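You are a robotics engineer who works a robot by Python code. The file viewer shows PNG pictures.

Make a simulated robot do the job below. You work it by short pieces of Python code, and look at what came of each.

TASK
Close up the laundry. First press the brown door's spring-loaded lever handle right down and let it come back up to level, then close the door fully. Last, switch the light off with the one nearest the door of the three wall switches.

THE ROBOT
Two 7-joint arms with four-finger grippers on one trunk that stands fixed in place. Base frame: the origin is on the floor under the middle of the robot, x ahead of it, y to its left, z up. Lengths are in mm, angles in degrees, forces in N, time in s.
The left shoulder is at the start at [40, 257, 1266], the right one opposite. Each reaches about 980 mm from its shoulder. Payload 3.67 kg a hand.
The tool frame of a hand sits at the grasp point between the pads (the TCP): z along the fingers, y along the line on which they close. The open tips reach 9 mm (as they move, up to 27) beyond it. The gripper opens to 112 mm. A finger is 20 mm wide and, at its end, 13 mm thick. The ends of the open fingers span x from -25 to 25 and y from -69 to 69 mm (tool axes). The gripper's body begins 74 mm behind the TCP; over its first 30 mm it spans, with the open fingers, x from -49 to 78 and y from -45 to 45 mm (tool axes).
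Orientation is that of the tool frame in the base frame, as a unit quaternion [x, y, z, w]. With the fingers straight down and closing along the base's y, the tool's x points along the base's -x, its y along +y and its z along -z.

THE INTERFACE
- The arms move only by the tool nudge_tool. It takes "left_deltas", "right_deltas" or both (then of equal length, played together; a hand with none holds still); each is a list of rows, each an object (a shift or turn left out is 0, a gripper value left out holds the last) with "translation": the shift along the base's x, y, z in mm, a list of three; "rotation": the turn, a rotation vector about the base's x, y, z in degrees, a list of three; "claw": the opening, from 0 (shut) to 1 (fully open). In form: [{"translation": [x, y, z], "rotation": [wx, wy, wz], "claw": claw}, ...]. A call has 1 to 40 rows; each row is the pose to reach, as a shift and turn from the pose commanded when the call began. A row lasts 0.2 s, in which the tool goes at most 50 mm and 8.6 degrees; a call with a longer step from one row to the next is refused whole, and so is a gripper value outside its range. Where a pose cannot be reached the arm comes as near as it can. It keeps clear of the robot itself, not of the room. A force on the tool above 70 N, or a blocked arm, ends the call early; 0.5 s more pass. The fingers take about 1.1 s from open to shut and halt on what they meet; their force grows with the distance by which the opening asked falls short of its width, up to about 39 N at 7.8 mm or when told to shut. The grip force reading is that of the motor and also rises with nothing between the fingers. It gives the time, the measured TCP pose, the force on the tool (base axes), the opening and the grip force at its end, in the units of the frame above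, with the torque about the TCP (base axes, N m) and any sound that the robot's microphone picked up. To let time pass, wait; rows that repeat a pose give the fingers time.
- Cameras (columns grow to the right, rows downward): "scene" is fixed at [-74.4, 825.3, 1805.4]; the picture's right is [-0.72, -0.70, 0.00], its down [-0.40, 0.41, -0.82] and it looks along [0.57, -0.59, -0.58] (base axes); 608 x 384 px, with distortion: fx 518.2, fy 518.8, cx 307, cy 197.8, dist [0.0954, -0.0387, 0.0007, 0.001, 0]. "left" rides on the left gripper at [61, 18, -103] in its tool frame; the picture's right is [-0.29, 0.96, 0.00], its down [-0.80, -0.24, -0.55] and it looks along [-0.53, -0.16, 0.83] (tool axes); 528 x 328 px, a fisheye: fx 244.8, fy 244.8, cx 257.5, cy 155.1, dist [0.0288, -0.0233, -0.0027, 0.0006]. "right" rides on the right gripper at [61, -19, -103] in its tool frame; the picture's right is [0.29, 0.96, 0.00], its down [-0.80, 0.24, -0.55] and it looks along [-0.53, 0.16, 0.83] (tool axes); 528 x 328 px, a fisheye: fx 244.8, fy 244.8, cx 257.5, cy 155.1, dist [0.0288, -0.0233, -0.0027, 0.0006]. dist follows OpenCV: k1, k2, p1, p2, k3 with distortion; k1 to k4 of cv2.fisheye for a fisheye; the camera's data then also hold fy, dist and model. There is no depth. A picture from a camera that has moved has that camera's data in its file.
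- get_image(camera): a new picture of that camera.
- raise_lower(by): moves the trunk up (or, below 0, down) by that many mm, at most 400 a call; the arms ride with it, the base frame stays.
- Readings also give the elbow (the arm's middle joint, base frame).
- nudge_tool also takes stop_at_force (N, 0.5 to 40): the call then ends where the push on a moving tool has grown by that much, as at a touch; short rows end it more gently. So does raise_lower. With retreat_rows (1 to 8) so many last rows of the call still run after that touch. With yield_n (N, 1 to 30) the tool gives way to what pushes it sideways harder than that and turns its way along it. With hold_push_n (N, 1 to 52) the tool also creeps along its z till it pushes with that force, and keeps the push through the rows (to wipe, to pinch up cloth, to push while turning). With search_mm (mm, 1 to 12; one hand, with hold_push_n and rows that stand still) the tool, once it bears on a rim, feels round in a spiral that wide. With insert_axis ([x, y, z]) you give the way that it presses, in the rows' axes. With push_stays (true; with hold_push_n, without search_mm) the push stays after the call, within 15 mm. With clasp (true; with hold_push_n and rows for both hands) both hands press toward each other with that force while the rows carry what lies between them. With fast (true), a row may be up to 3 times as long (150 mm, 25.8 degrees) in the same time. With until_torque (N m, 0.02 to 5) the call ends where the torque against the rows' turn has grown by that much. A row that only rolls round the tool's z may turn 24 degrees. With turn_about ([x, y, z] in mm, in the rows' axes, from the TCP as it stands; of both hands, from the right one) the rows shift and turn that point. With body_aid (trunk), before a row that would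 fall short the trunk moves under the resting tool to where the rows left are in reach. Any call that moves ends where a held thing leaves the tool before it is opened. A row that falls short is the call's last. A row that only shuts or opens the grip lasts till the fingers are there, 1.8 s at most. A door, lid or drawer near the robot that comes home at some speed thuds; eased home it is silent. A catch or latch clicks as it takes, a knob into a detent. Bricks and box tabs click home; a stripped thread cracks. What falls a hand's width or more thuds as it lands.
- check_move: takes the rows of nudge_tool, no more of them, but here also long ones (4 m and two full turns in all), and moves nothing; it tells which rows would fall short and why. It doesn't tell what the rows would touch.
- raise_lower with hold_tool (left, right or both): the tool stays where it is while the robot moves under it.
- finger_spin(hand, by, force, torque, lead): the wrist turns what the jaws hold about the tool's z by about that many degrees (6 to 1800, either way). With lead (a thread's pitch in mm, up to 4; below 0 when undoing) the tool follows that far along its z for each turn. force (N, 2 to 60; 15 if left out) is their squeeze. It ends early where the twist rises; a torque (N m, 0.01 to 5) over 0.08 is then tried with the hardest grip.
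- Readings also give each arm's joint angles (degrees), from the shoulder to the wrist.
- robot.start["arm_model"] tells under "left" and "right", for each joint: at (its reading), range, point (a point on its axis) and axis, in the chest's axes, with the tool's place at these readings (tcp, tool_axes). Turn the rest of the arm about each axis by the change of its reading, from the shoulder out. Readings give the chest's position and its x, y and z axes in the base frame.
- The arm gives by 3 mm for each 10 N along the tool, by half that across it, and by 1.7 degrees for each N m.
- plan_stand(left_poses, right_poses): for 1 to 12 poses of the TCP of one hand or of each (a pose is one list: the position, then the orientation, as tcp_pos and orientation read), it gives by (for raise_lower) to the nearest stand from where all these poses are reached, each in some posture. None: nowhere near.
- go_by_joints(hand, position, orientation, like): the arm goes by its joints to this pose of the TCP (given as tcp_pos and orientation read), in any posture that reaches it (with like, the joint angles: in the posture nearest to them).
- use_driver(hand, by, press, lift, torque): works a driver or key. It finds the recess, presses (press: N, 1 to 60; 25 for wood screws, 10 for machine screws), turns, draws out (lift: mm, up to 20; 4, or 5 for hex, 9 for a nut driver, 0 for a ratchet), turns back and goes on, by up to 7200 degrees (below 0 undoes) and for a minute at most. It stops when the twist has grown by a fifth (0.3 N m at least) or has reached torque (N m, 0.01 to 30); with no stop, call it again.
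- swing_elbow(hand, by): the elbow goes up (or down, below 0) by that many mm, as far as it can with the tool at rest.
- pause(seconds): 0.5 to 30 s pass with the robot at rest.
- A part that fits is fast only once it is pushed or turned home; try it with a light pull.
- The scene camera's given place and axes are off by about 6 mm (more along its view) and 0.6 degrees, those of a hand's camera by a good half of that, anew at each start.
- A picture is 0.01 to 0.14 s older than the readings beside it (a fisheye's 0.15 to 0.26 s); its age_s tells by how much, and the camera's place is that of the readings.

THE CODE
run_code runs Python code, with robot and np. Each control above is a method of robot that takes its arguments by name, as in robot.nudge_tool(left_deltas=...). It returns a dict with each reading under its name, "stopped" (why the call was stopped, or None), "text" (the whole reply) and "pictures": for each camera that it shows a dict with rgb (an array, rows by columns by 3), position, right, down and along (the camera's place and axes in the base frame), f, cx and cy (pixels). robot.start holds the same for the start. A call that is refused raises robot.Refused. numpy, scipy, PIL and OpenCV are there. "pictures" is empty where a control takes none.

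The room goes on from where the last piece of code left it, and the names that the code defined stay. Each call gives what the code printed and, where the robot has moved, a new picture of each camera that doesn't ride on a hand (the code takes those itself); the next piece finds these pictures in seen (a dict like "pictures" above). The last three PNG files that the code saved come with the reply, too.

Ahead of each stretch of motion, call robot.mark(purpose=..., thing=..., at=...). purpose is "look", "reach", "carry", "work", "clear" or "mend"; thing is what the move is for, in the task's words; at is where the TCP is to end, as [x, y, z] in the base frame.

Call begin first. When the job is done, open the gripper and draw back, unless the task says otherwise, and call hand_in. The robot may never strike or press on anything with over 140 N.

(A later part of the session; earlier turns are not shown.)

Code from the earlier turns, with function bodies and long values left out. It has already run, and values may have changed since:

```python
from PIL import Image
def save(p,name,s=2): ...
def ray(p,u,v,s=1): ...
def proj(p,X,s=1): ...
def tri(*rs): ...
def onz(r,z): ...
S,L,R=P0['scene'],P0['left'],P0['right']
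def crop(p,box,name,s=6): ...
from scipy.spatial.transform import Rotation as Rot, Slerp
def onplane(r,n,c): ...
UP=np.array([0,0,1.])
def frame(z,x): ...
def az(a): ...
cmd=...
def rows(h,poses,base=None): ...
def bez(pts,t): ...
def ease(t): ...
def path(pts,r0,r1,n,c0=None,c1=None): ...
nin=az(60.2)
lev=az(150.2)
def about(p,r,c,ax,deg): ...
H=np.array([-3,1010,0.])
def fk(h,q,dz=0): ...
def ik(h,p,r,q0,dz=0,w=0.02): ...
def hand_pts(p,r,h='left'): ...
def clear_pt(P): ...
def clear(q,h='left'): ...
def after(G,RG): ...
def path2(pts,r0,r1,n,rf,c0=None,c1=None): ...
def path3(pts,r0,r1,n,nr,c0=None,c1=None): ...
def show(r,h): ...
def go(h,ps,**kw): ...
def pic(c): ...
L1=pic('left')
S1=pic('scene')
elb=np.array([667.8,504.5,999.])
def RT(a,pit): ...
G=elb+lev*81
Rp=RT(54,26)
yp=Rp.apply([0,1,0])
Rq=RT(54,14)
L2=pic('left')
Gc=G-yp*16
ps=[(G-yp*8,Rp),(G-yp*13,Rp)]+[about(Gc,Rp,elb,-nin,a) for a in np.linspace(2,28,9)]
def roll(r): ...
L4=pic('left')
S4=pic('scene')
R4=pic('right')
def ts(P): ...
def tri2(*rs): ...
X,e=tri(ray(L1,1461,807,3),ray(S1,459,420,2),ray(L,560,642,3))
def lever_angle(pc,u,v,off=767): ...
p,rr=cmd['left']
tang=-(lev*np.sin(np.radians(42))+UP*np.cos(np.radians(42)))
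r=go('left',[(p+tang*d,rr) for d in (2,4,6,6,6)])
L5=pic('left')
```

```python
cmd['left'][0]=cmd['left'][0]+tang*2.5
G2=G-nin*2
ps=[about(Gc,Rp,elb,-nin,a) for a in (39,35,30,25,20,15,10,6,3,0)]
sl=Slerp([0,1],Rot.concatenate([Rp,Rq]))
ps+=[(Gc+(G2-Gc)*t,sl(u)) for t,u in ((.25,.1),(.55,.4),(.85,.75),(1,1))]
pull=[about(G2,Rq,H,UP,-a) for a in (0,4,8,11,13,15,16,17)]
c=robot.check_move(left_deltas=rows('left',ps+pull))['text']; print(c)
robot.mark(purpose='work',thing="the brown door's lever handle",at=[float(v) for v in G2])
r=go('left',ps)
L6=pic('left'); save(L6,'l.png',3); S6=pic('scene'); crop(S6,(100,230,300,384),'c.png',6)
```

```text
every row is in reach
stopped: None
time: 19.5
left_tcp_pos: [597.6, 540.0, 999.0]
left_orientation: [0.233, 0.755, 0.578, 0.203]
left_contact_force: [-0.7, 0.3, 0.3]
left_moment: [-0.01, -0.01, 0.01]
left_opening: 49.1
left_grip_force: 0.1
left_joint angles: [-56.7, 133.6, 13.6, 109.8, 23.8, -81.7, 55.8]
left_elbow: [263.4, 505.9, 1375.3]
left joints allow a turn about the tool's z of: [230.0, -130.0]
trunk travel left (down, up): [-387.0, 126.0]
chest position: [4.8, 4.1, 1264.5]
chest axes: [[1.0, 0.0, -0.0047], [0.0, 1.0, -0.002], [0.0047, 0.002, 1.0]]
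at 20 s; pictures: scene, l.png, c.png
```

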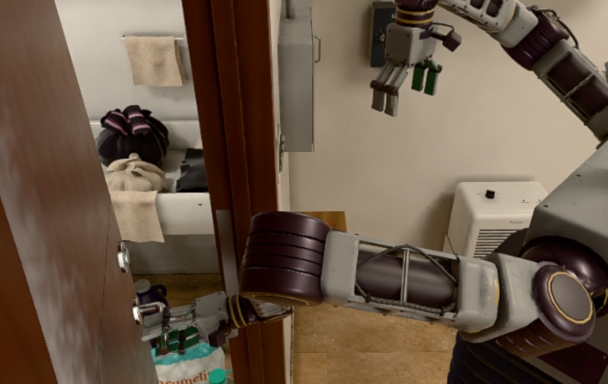

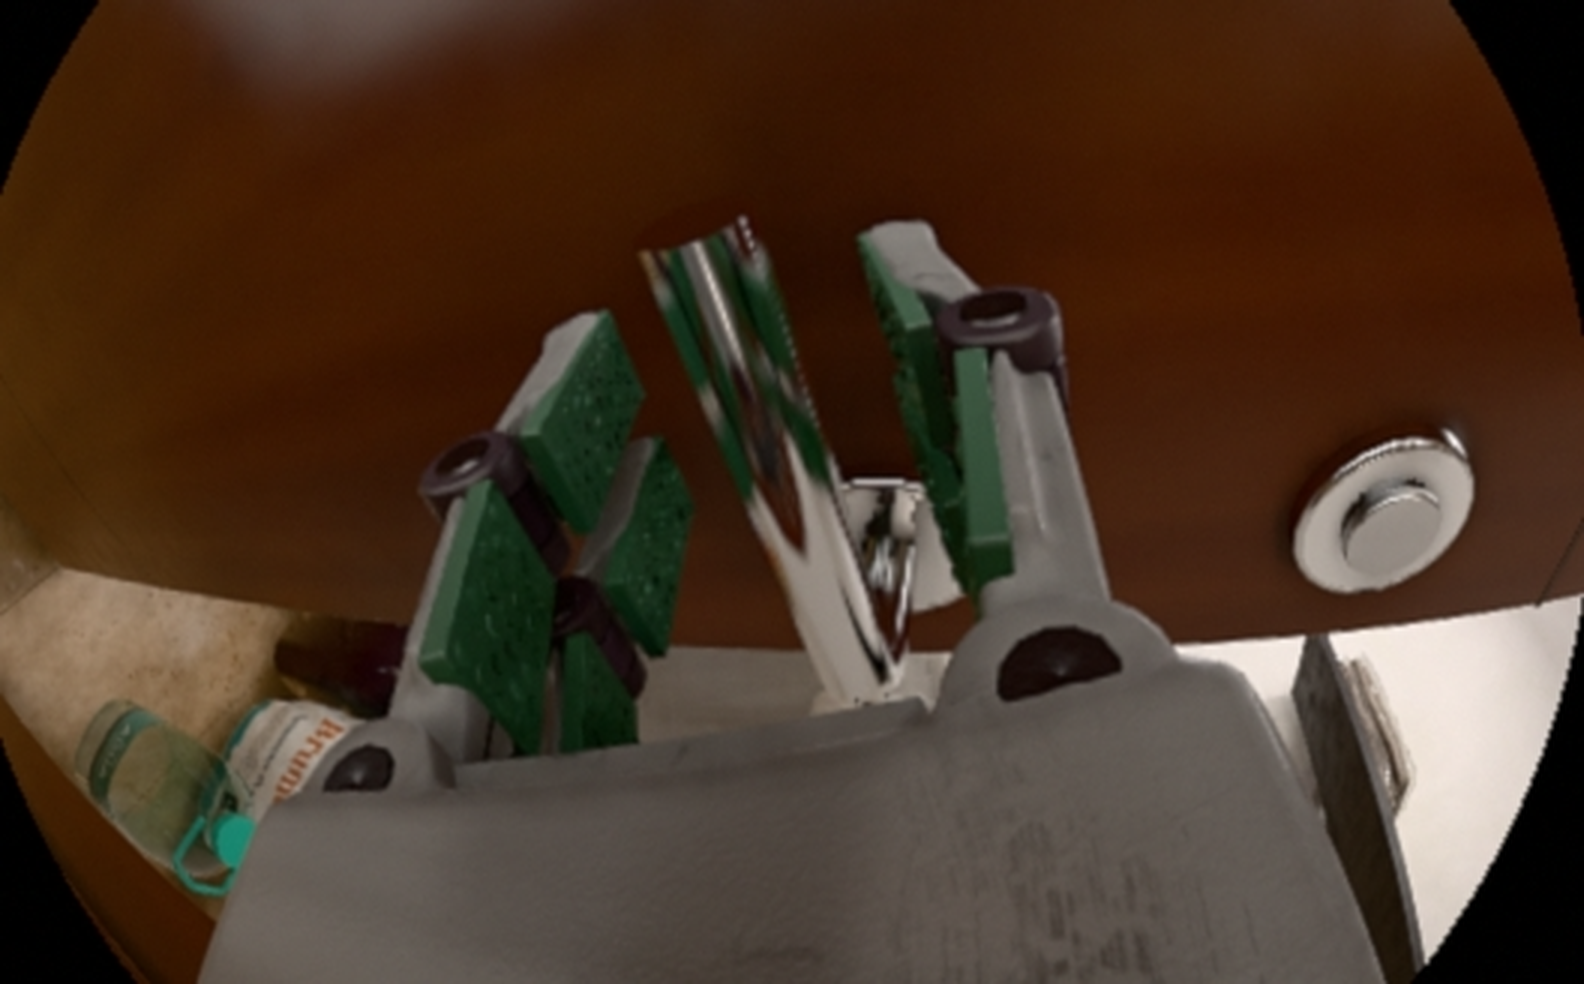

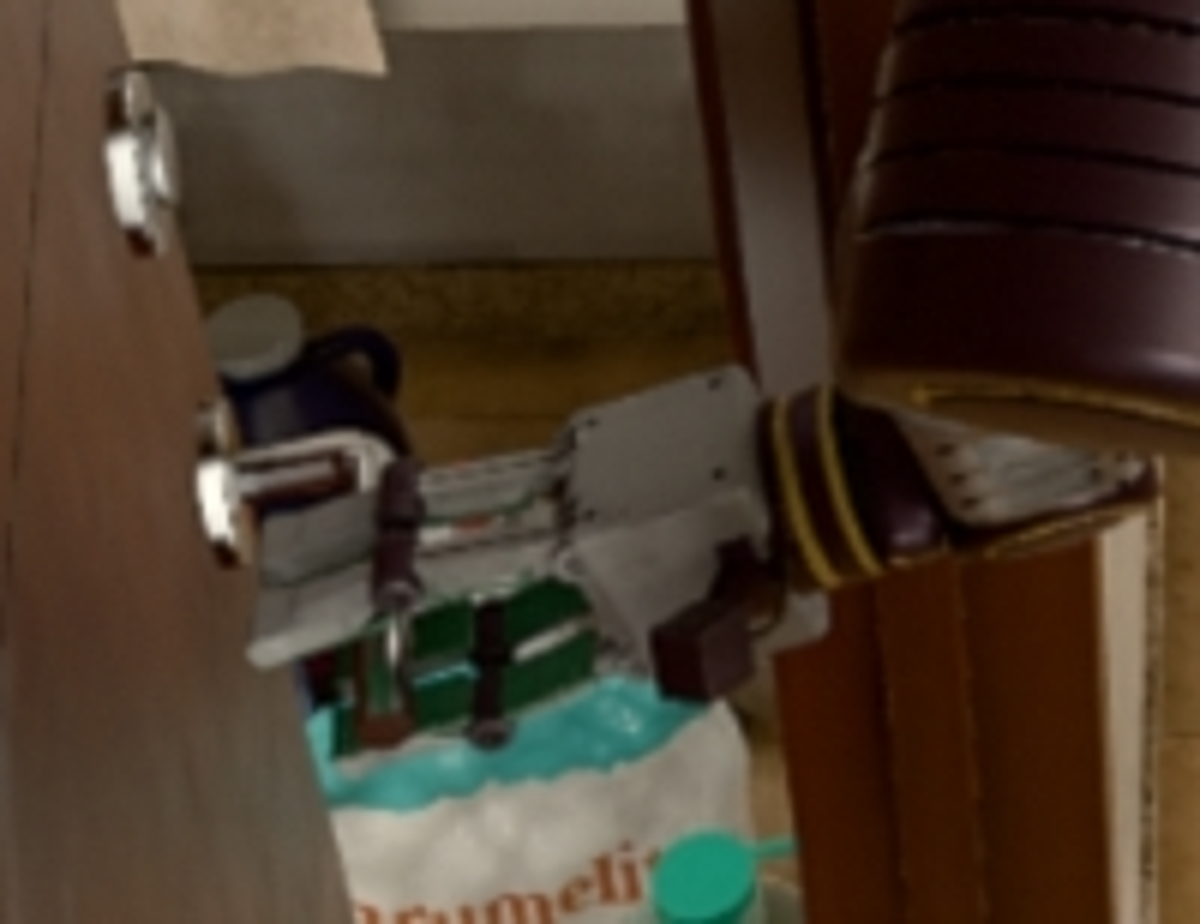

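```python
print(lever_angle(L6,692,230,763))
H=np.array([3,1004,0.])
p,rr=cmd['left']
robot.mark(purpose='work',thing="the brown door",at=[float(v) for v in about(p,rr,H,UP,-14.5)[0]])
r=go('left',[(p,rr,0.0)])
if r['left_opening']>10:
    r=go('left',[about(p,rr,H,UP,-10.5*(0.25*t+0.75*(3*t*t-2*t**3))) for t in np.arange(1,13)/12])
    L7=pic('left'); save(L7,'l.png',3)
```

```text
(array([561.1, 557.9, 999.1]), np.float64(-0.05368564680631859), np.float64(119.16496105244126))
stopped: None
time: 20.5
left_tcp_pos: [597.6, 541.6, 999.3]
left_orientation: [0.236, 0.756, 0.577, 0.201]
left_contact_force: [0.1, -0.9, 0.9]
left_mean force: [0.27, -0.15, 0.42]
left_moment: [0.29, 0.16, -0.05]
left_opening: 16.6
left_grip_force: 38.7
left_joint angles: [-56.6, 133.7, 13.5, 109.8, 24.1, -81.6, 55.4]
left_elbow: [264.8, 504.7, 1375.2]
left joints allow a turn about the tool's z of: [230.0, -130.0]
trunk travel left (down, up): [-387.0, 126.0]
chest position: [5.6, 1.3, 1267.5]
chest axes: [[1.0, 0.0, -0.0043], [0.0, 1.0, -0.0016], [0.0043, 0.0016, 1.0]]
stopped: None
time: 23.4
left_tcp_pos: [504.5, 440.3, 999.3]
left_orientation: [0.306, 0.729, 0.556, 0.256]
left_contact_force: [0.5, -1.9, 2.0]
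left_moment: [0.13, 0.09, -0.41]
left_opening: 16.6
left_grip_force: 38.5
left_joint angles: [-53.7, 133.9, 9.8, 131.7, 14.3, -94.3, 61.2]
left_elbow: [258.4, 505.6, 1388.4]
left joints allow a turn about the tool's z of: [240.0, -130.0]
trunk travel left (down, up): [-387.0, 126.0]
chest position: [5.9, 1.7, 1265.6]
chest axes: [[1.0, 0.0001, -0.0042], [-0.0001, 1.0, -0.001], [0.0042, 0.001, 1.0]]
at 23 s; pictures: scene, l.png
```

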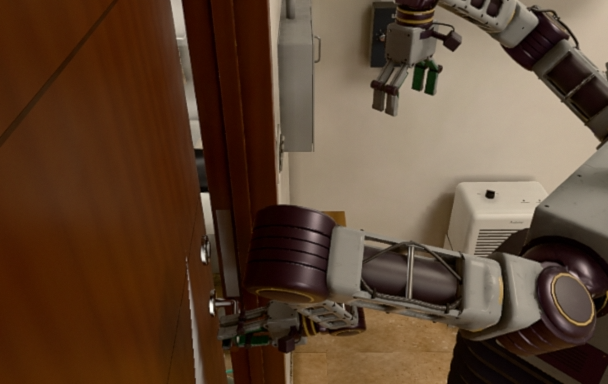

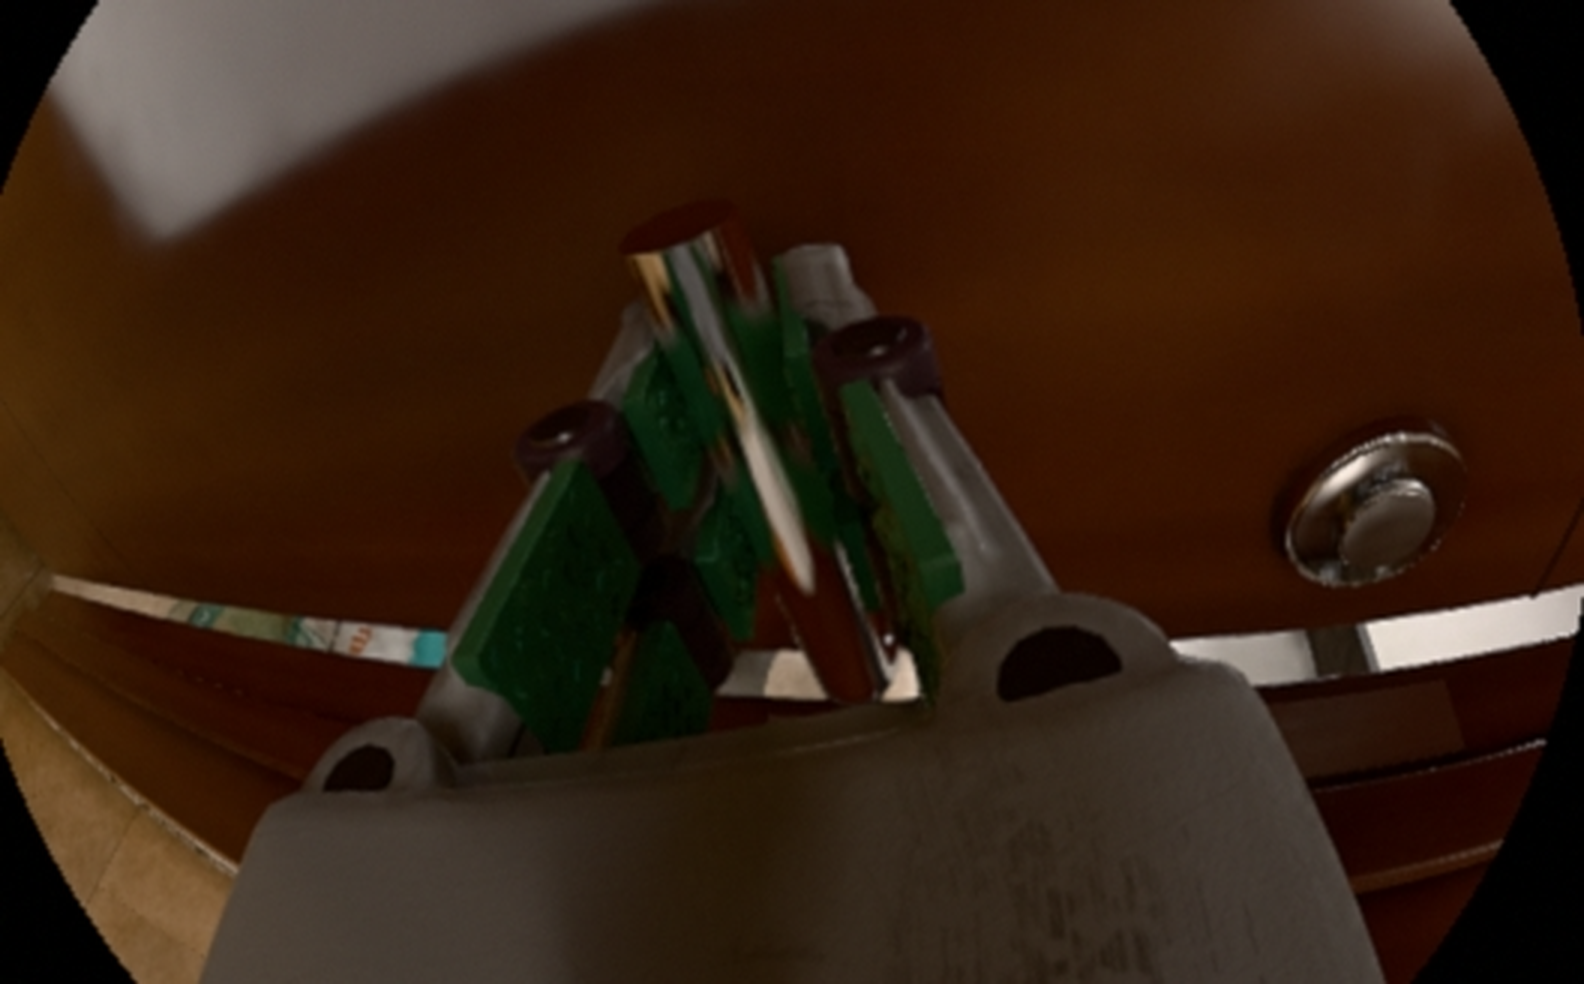

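```python
r=go('left',[about(p,rr,H,UP,-a) for a in np.linspace(10.8,16.3,20)],stop_at_force=25)
print(ts(r['left_tcp_pos']))
L8=pic('left'); save(L8,'l.png',3); S8=pic('scene'); save(S8,'s.png',2)
```

```text
stopped: stopped in row 12 (left hand): the force on the tool changed by as much as was asked; the commanded pose now lies on the row's line, as far along as the tool got
time: 26.2
left_tcp_pos: [473.1, 414.0, 998.1]
left_orientation: [0.327, 0.723, 0.548, 0.264]
left_contact_force: [0.6, 0.7, 0.2]
left_moment: [0.05, 0.3, 0.0]
left_opening: 16.3
left_grip_force: 39.6
left_joint angles: [-54.5, 134.7, 9.3, 137.1, 12.4, -98.0, 62.5]
left_elbow: [263.4, 504.1, 1391.3]
left joints allow a turn about the tool's z of: [240.0, -130.0]
trunk travel left (down, up): [-388.0, 126.0]
chest position: [5.1, 1.8, 1265.0]
chest axes: [[1.0, 0.0001, -0.0041], [-0.0001, 1.0, -0.0013], [0.0041, 0.0013, 1.0]]
heard: thud
stopped in row 12 (left hand): the force on the tool changed by as much as was asked; the commanded pose now lies on the row's line, as far along as the tool got
[ 41.8 627.3 998.1]
at 26 s; pictures: scene, l.png, s.png
```

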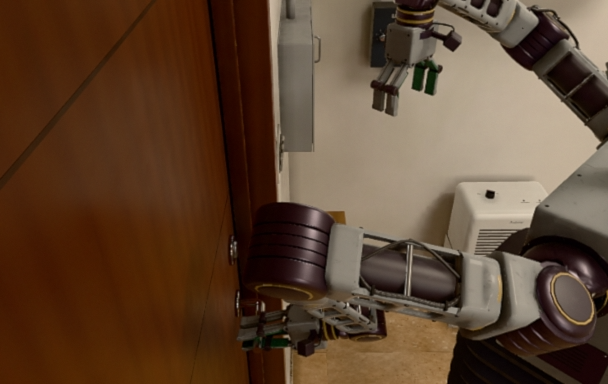

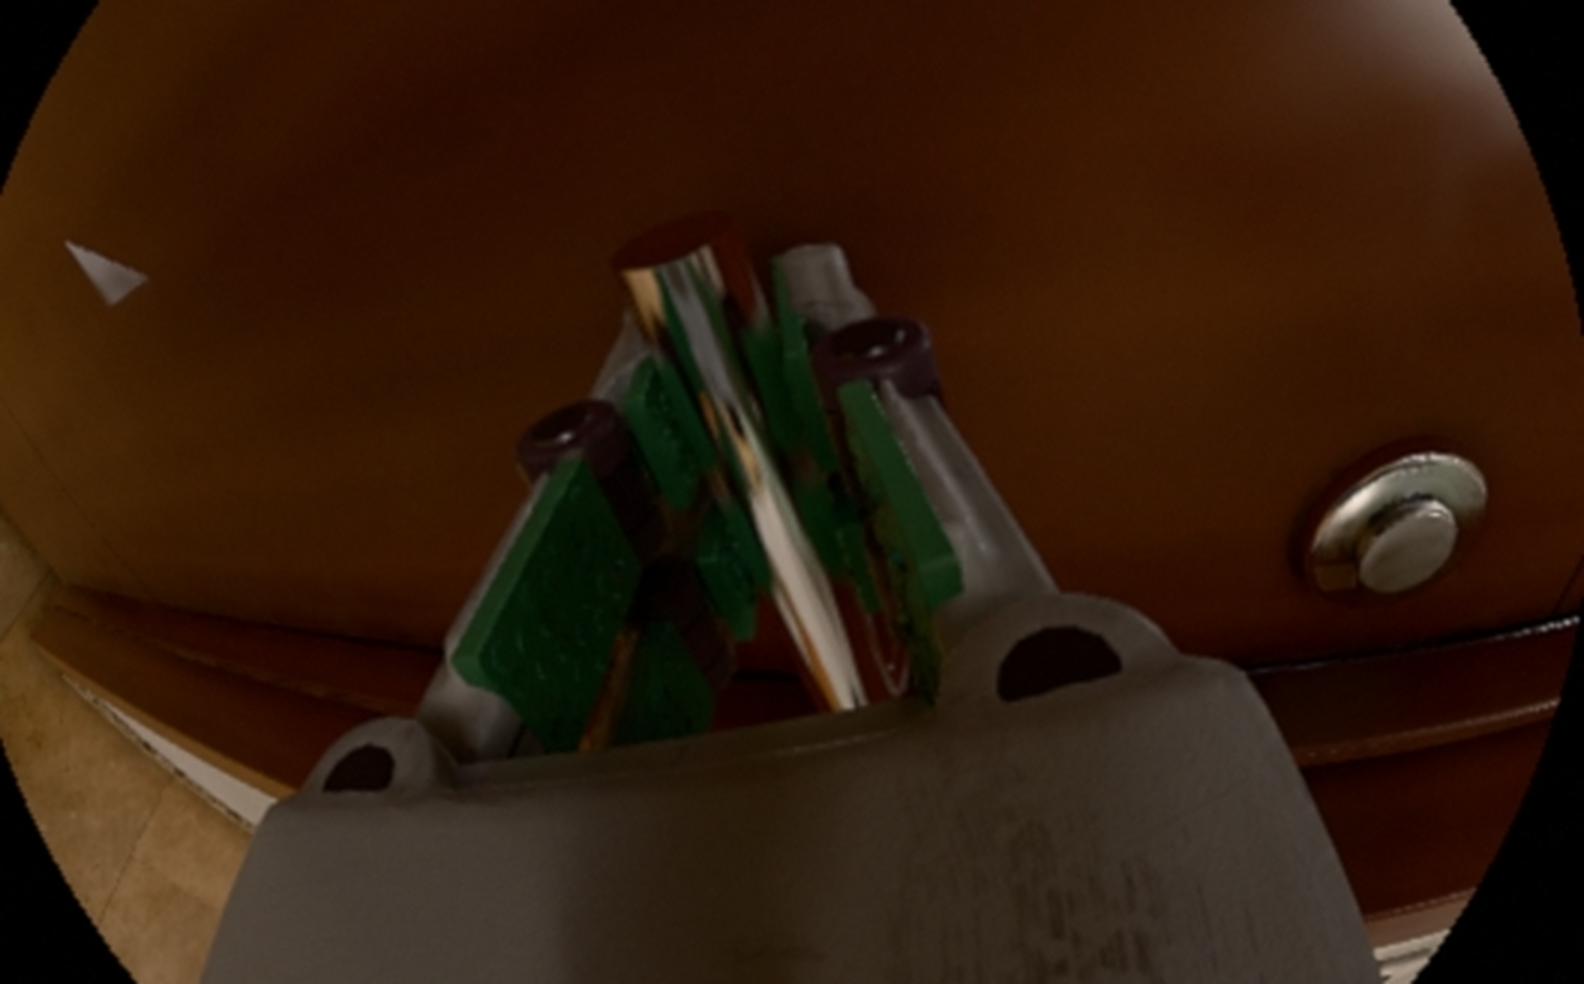

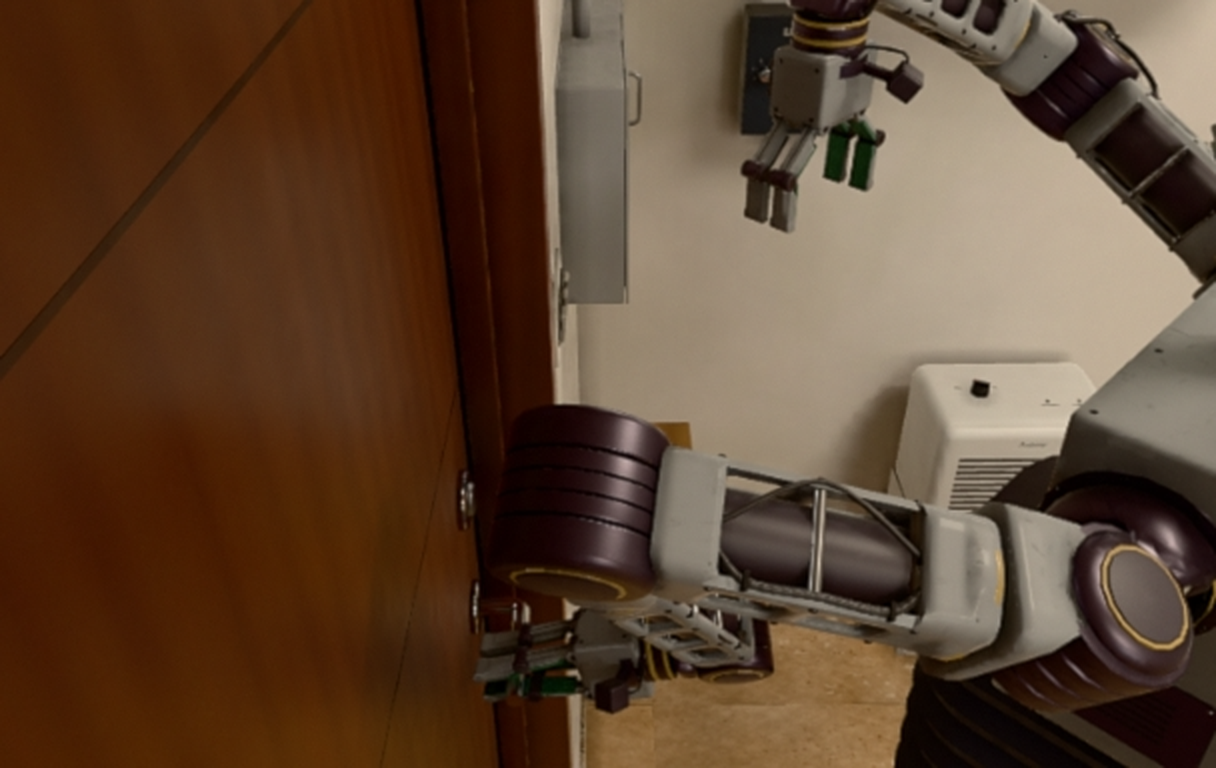

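```python
def avg(c,n=8):
    ps_=[pic(c) for i in range(n)]; p_=dict(ps_[0]); p_['rgb']=np.mean([q['rgb'].astype(float) for q in ps_],0).round().astype(np.uint8); return p_
def gam(p_,g=0.55):
    q=dict(p_); q['rgb']=(255*(p_['rgb']/255.)**g).astype(np.uint8); return q
S8=avg('scene'); L8=avg('left')
box=(195,190,275,330)
a=[Image.fromarray(gam(x)['rgb']).crop(box).resize((640,1120),Image.BICUBIC) for x in (S1,S8)]
im=Image.new('RGB',(1280,1120)); im.paste(a[0],(0,0)); im.paste(a[1],(640,0)); im.save('a.png')
box=(388,130,528,320)
a=[Image.fromarray(gam(x)['rgb']).crop(box).resize((840,1140),Image.BICUBIC) for x in (L7,L8)]
im=Image.new('RGB',(1680,1140)); im.paste(a[0],(0,0)); im.paste(a[1],(840,0)); im.save('b.png')
R8=avg('right'); save(gam(R8,0.7),'r.png',3)
```

```text
at 26 s; pictures: a.png, b.png, r.png
```

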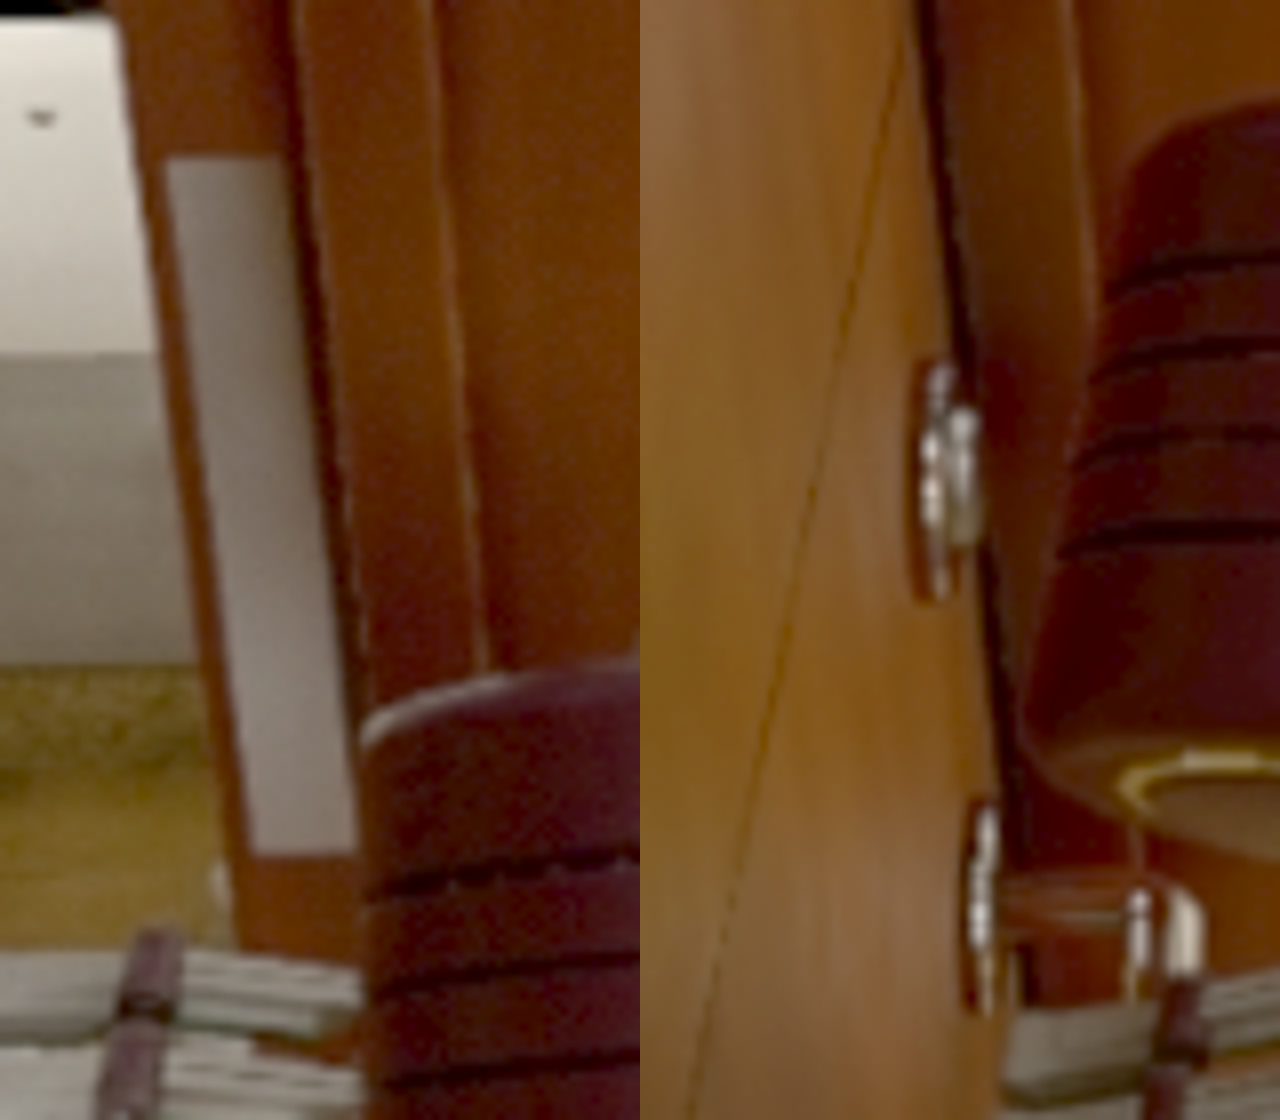

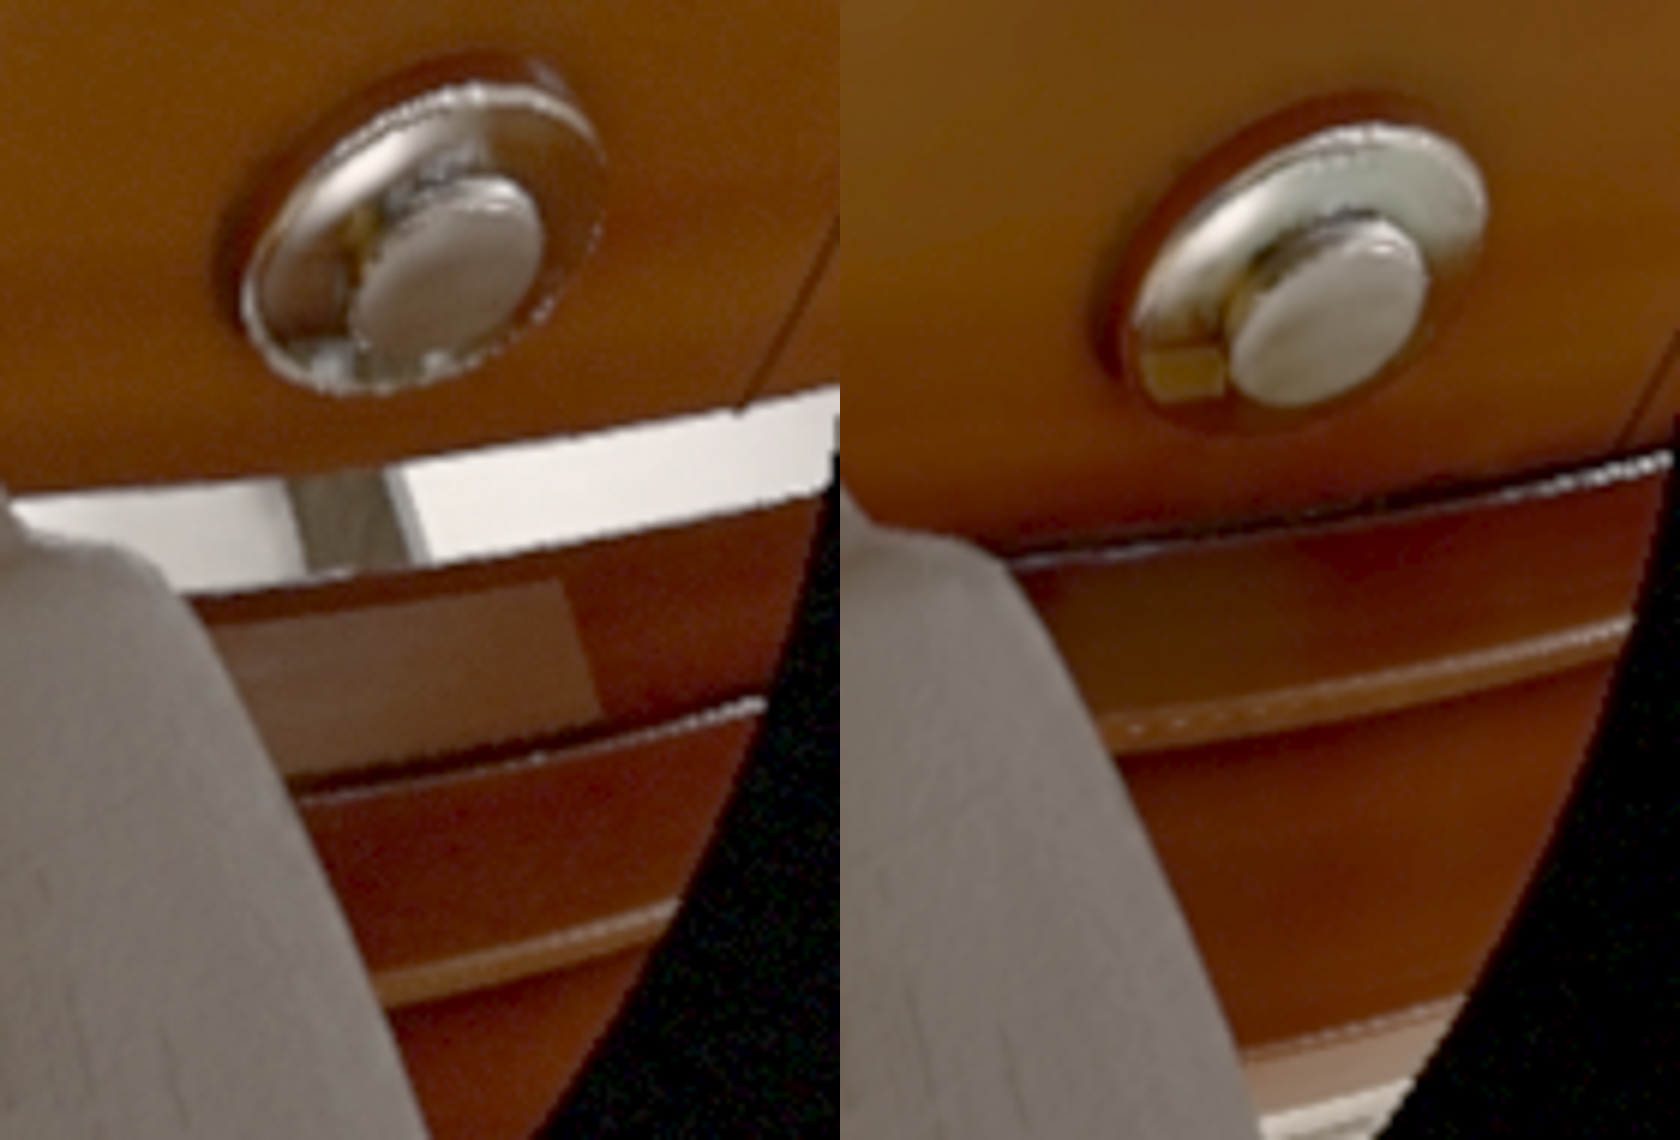

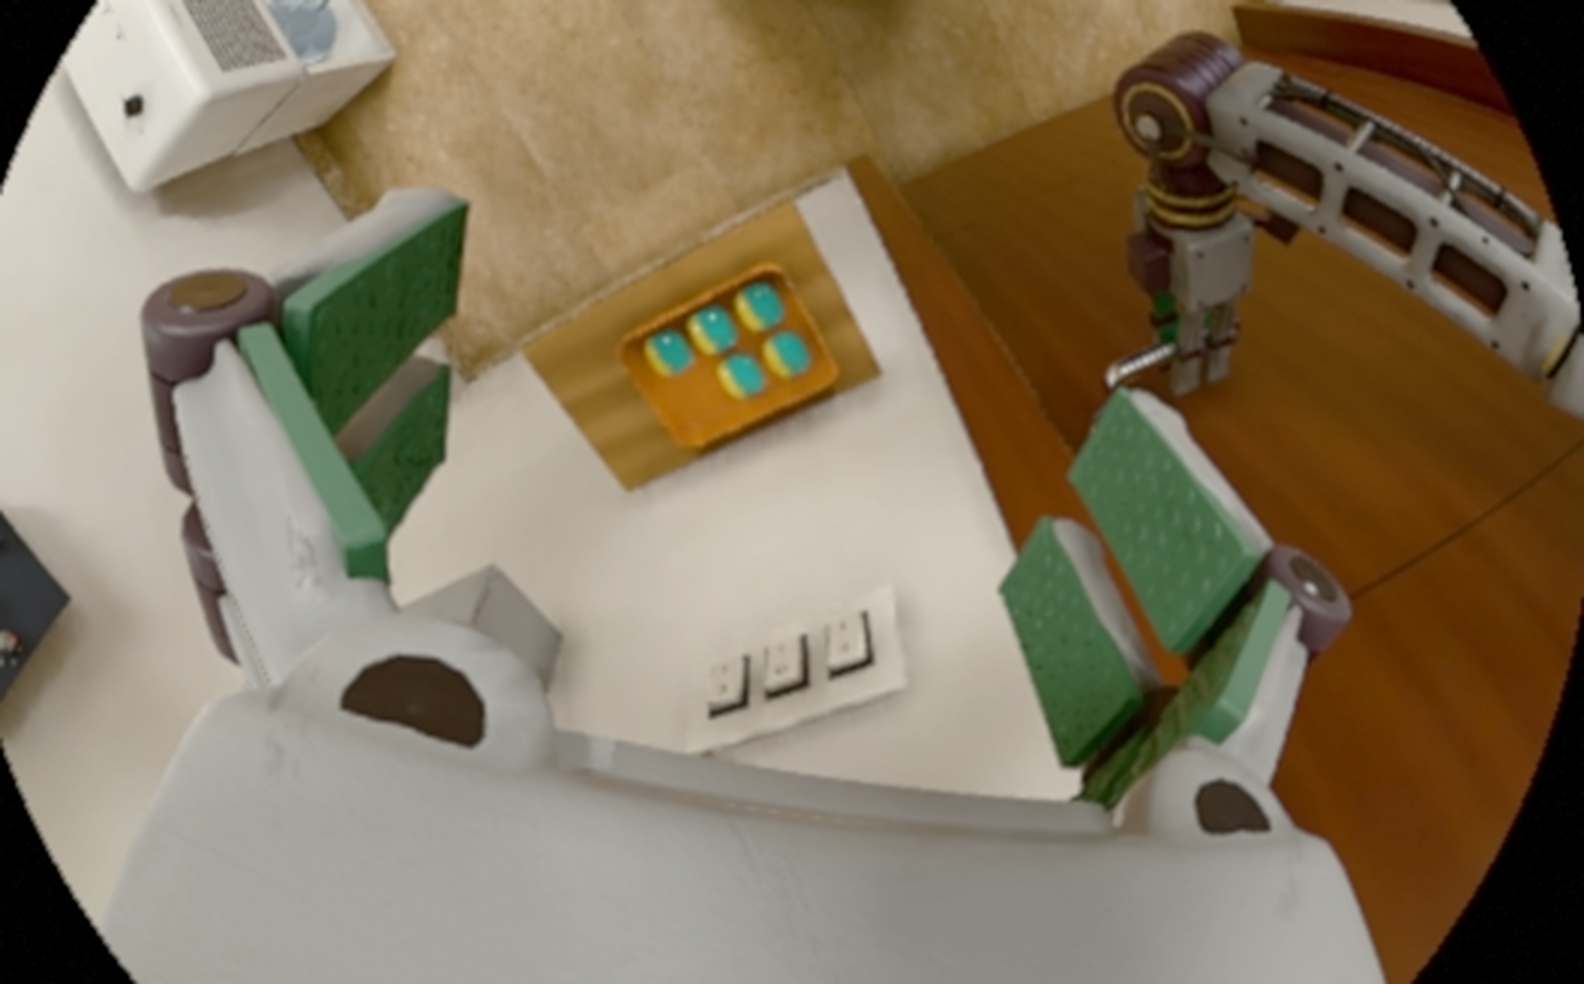

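```python
pc,rc=cmd['left']; nw=az(46)
robot.mark(purpose='work',thing="the brown door",at=[float(v) for v in pc])
r=go('left',[(pc+nw*d,rc) for d in (1,2,3,4,4,4)])
print(ts(r['left_tcp_pos']))
S9=avg('scene'); L9=avg('left')
box=(195,190,275,330)
a=[Image.fromarray(gam(x)['rgb']).crop(box).resize((640,1120),Image.BICUBIC) for x in (S8,S9)]
im=Image.new('RGB',(1280,1120)); im.paste(a[0],(0,0)); im.paste(a[1],(640,0)); im.save('a.png')
```

```text
stopped: None
time: 27.5
left_tcp_pos: [476.5, 417.6, 997.5]
left_orientation: [0.325, 0.722, 0.55, 0.265]
left_contact_force: [2.0, -4.4, 0.5]
left_mean force: [1.61, -3.82, -0.12]
left_moment: [0.05, 0.41, 0.08]
left_opening: 16.3
left_grip_force: 39.2
left_joint angles: [-54.5, 134.6, 9.2, 136.7, 12.2, -98.0, 62.5]
left_elbow: [264.8, 503.2, 1387.5]
left joints allow a turn about the tool's z of: [240.0, -130.0]
trunk travel left (down, up): [-388.0, 126.0]
chest position: [6.2, 2.0, 1266.6]
chest axes: [[1.0, -0.0002, -0.0048], [0.0002, 1.0, -0.0011], [0.0048, 0.0011, 1.0]]
[ 41.6 632.2 997.5]
at 28 s; pictures: scene, a.png
```

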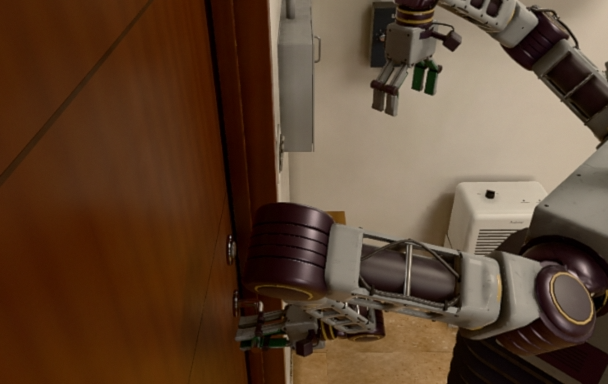

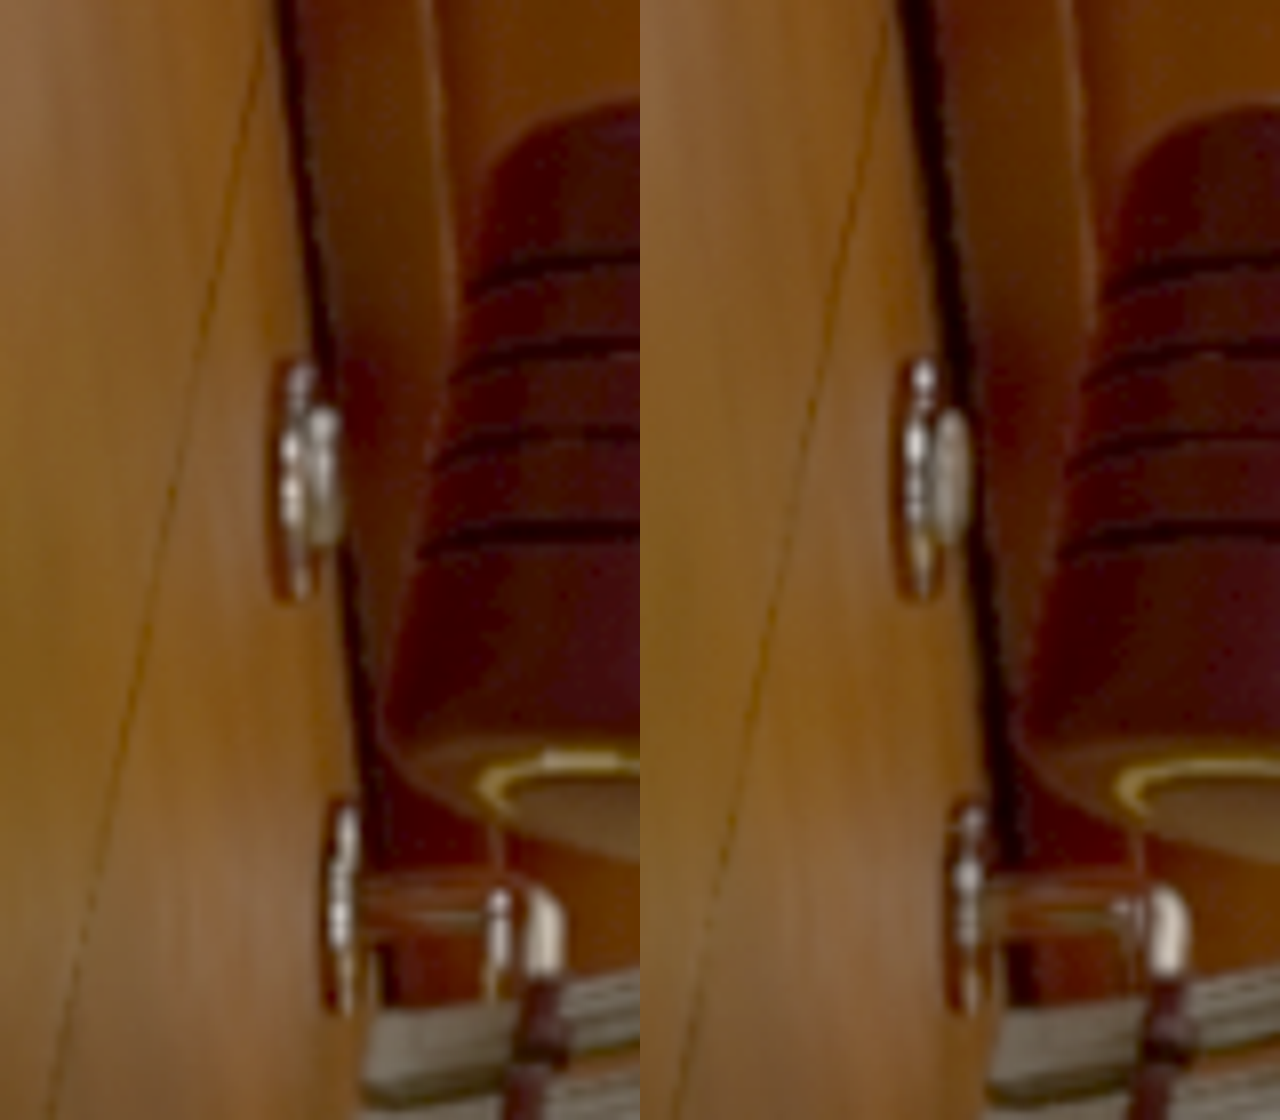

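```python
r=go('left',[(pc+nw*d,rc) for d in (2,0,-1.5,-3,-4.5,-6,-7,-8,-8)])
print(ts(r['left_tcp_pos']))
S10=avg('scene')
a=[Image.fromarray(gam(x)['rgb']).crop(box).resize((640,1120),Image.BICUBIC) for x in (S8,S10)]
im=Image.new('RGB',(1280,1120)); im.paste(a[0],(0,0)); im.paste(a[1],(640,0)); im.save('a.png')
```

```text
stopped: None
time: 29.4
left_tcp_pos: [471.5, 414.1, 997.9]
left_orientation: [0.327, 0.72, 0.55, 0.268]
left_contact_force: [9.9, 5.0, -1.0]
left_moment: [0.13, 0.28, -0.24]
left_opening: 16.3
left_grip_force: 38.7
left_joint angles: [-55.0, 134.7, 9.4, 137.7, 11.8, -99.3, 62.8]
left_elbow: [266.2, 503.5, 1386.1]
left joints allow a turn about the tool's z of: [240.0, -120.0]
trunk travel left (down, up): [-388.0, 126.0]
chest position: [7.8, 3.1, 1265.3]
chest axes: [[1.0, 0.0, -0.0061], [0.0, 1.0, -0.0025], [0.0061, 0.0025, 1.0]]
[ 40.6 626.2 997.9]
at 29 s; pictures: scene, a.png
```

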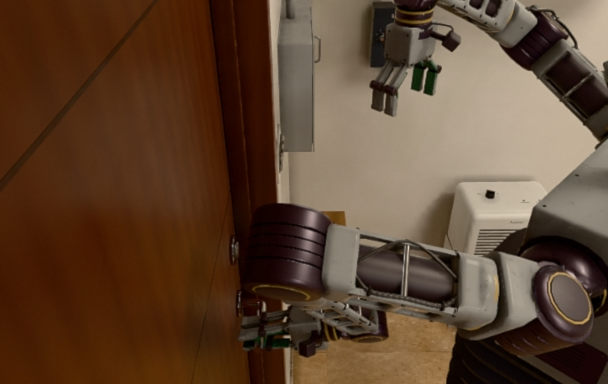

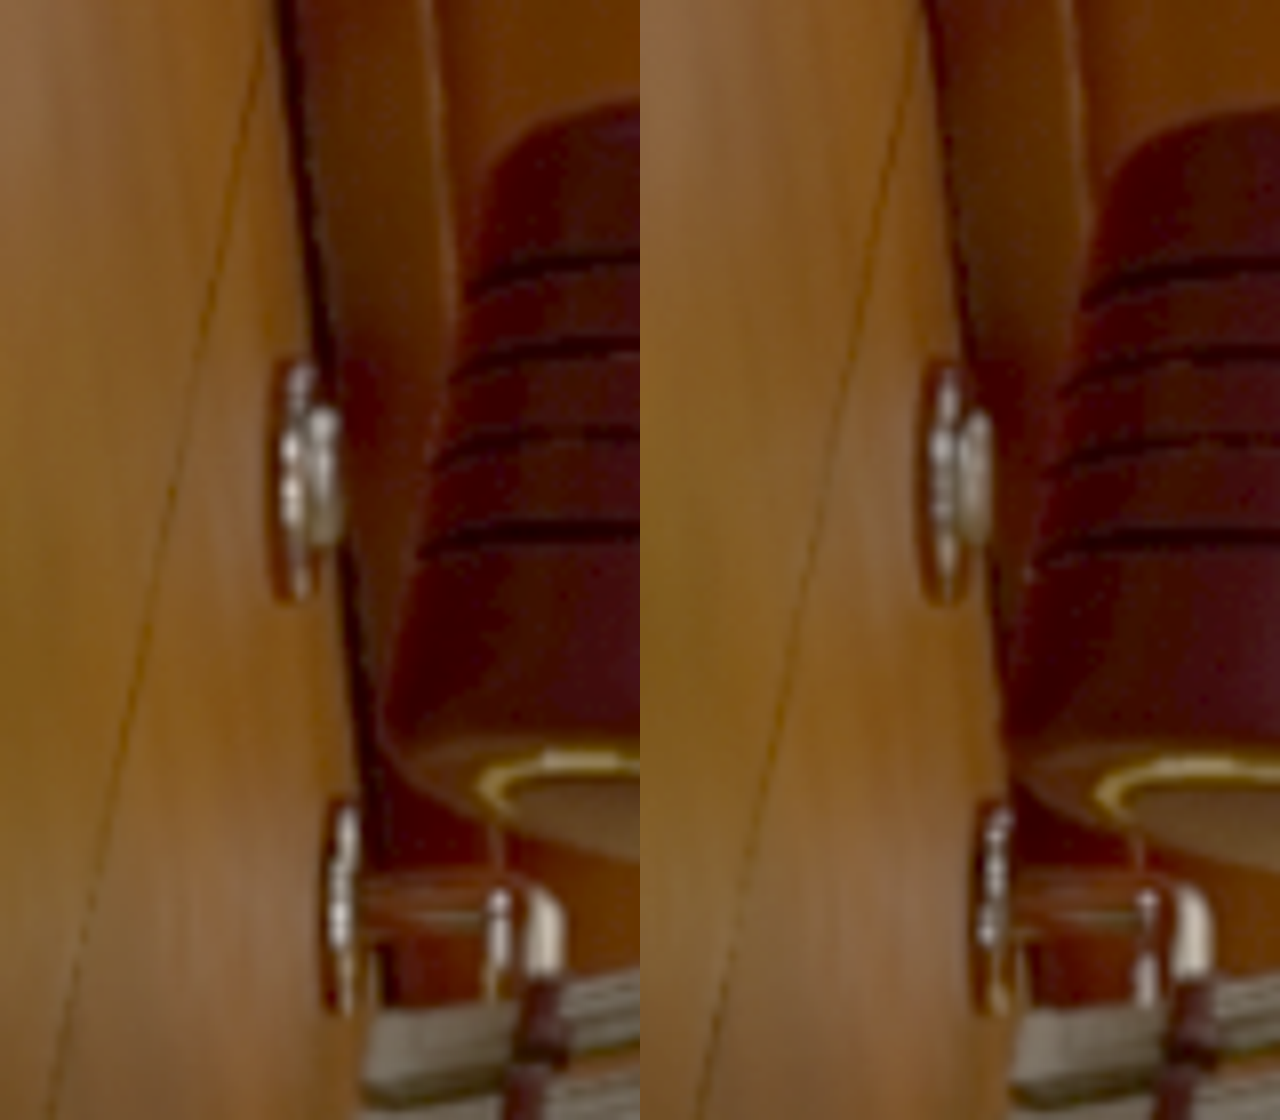

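```python
r=go('left',[(pc+nw*d,rc) for d in (-10,-12,-14,-16,-18,-18,-18)])
print(ts(r['left_tcp_pos']))
S11=avg('scene'); L11=avg('left')
a=[Image.fromarray(gam(x)['rgb']).crop(box).resize((640,1120),Image.BICUBIC) for x in (S10,S11)]
im=Image.new('RGB',(1280,1120)); im.paste(a[0],(0,0)); im.paste(a[1],(640,0)); im.save('a.png')
save(gam(L11),'l.png',3)
def lockx(Sx):
    g=Sx['rgb'][234:267,224:242,2].astype(float); g=np.clip(g-25,0,None); return (g.sum(0)*np.arange(224,242)).sum()/g.sum()
print([round(lockx(x),2) for x in (S8,S9,S10,S11)])
```

```text
stopped: None
time: 30.9
left_tcp_pos: [471.4, 414.1, 997.9]
left_orientation: [0.326, 0.72, 0.552, 0.267]
left_contact_force: [24.7, 20.5, -0.3]
left_mean force: [24.13, 19.74, -0.04]
left_moment: [0.15, 0.33, -0.16]
left_opening: 16.3
left_grip_force: 38.6
left_joint angles: [-55.3, 134.8, 9.9, 138.0, 12.1, -100.2, 62.7]
left_elbow: [263.8, 500.6, 1383.1]
left joints allow a turn about the tool's z of: [240.0, -120.0]
trunk travel left (down, up): [-388.0, 126.0]
chest position: [11.2, 4.8, 1266.5]
chest axes: [[1.0, 0.0, -0.008], [0.0, 1.0, -0.0045], [0.008, 0.0045, 1.0]]
[ 40.5 626.1 997.9]
[np.float64(232.85), np.float64(230.66), np.float64(234.24), np.float64(234.23)]
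at 31 s; pictures: scene, a.png, l.png
```

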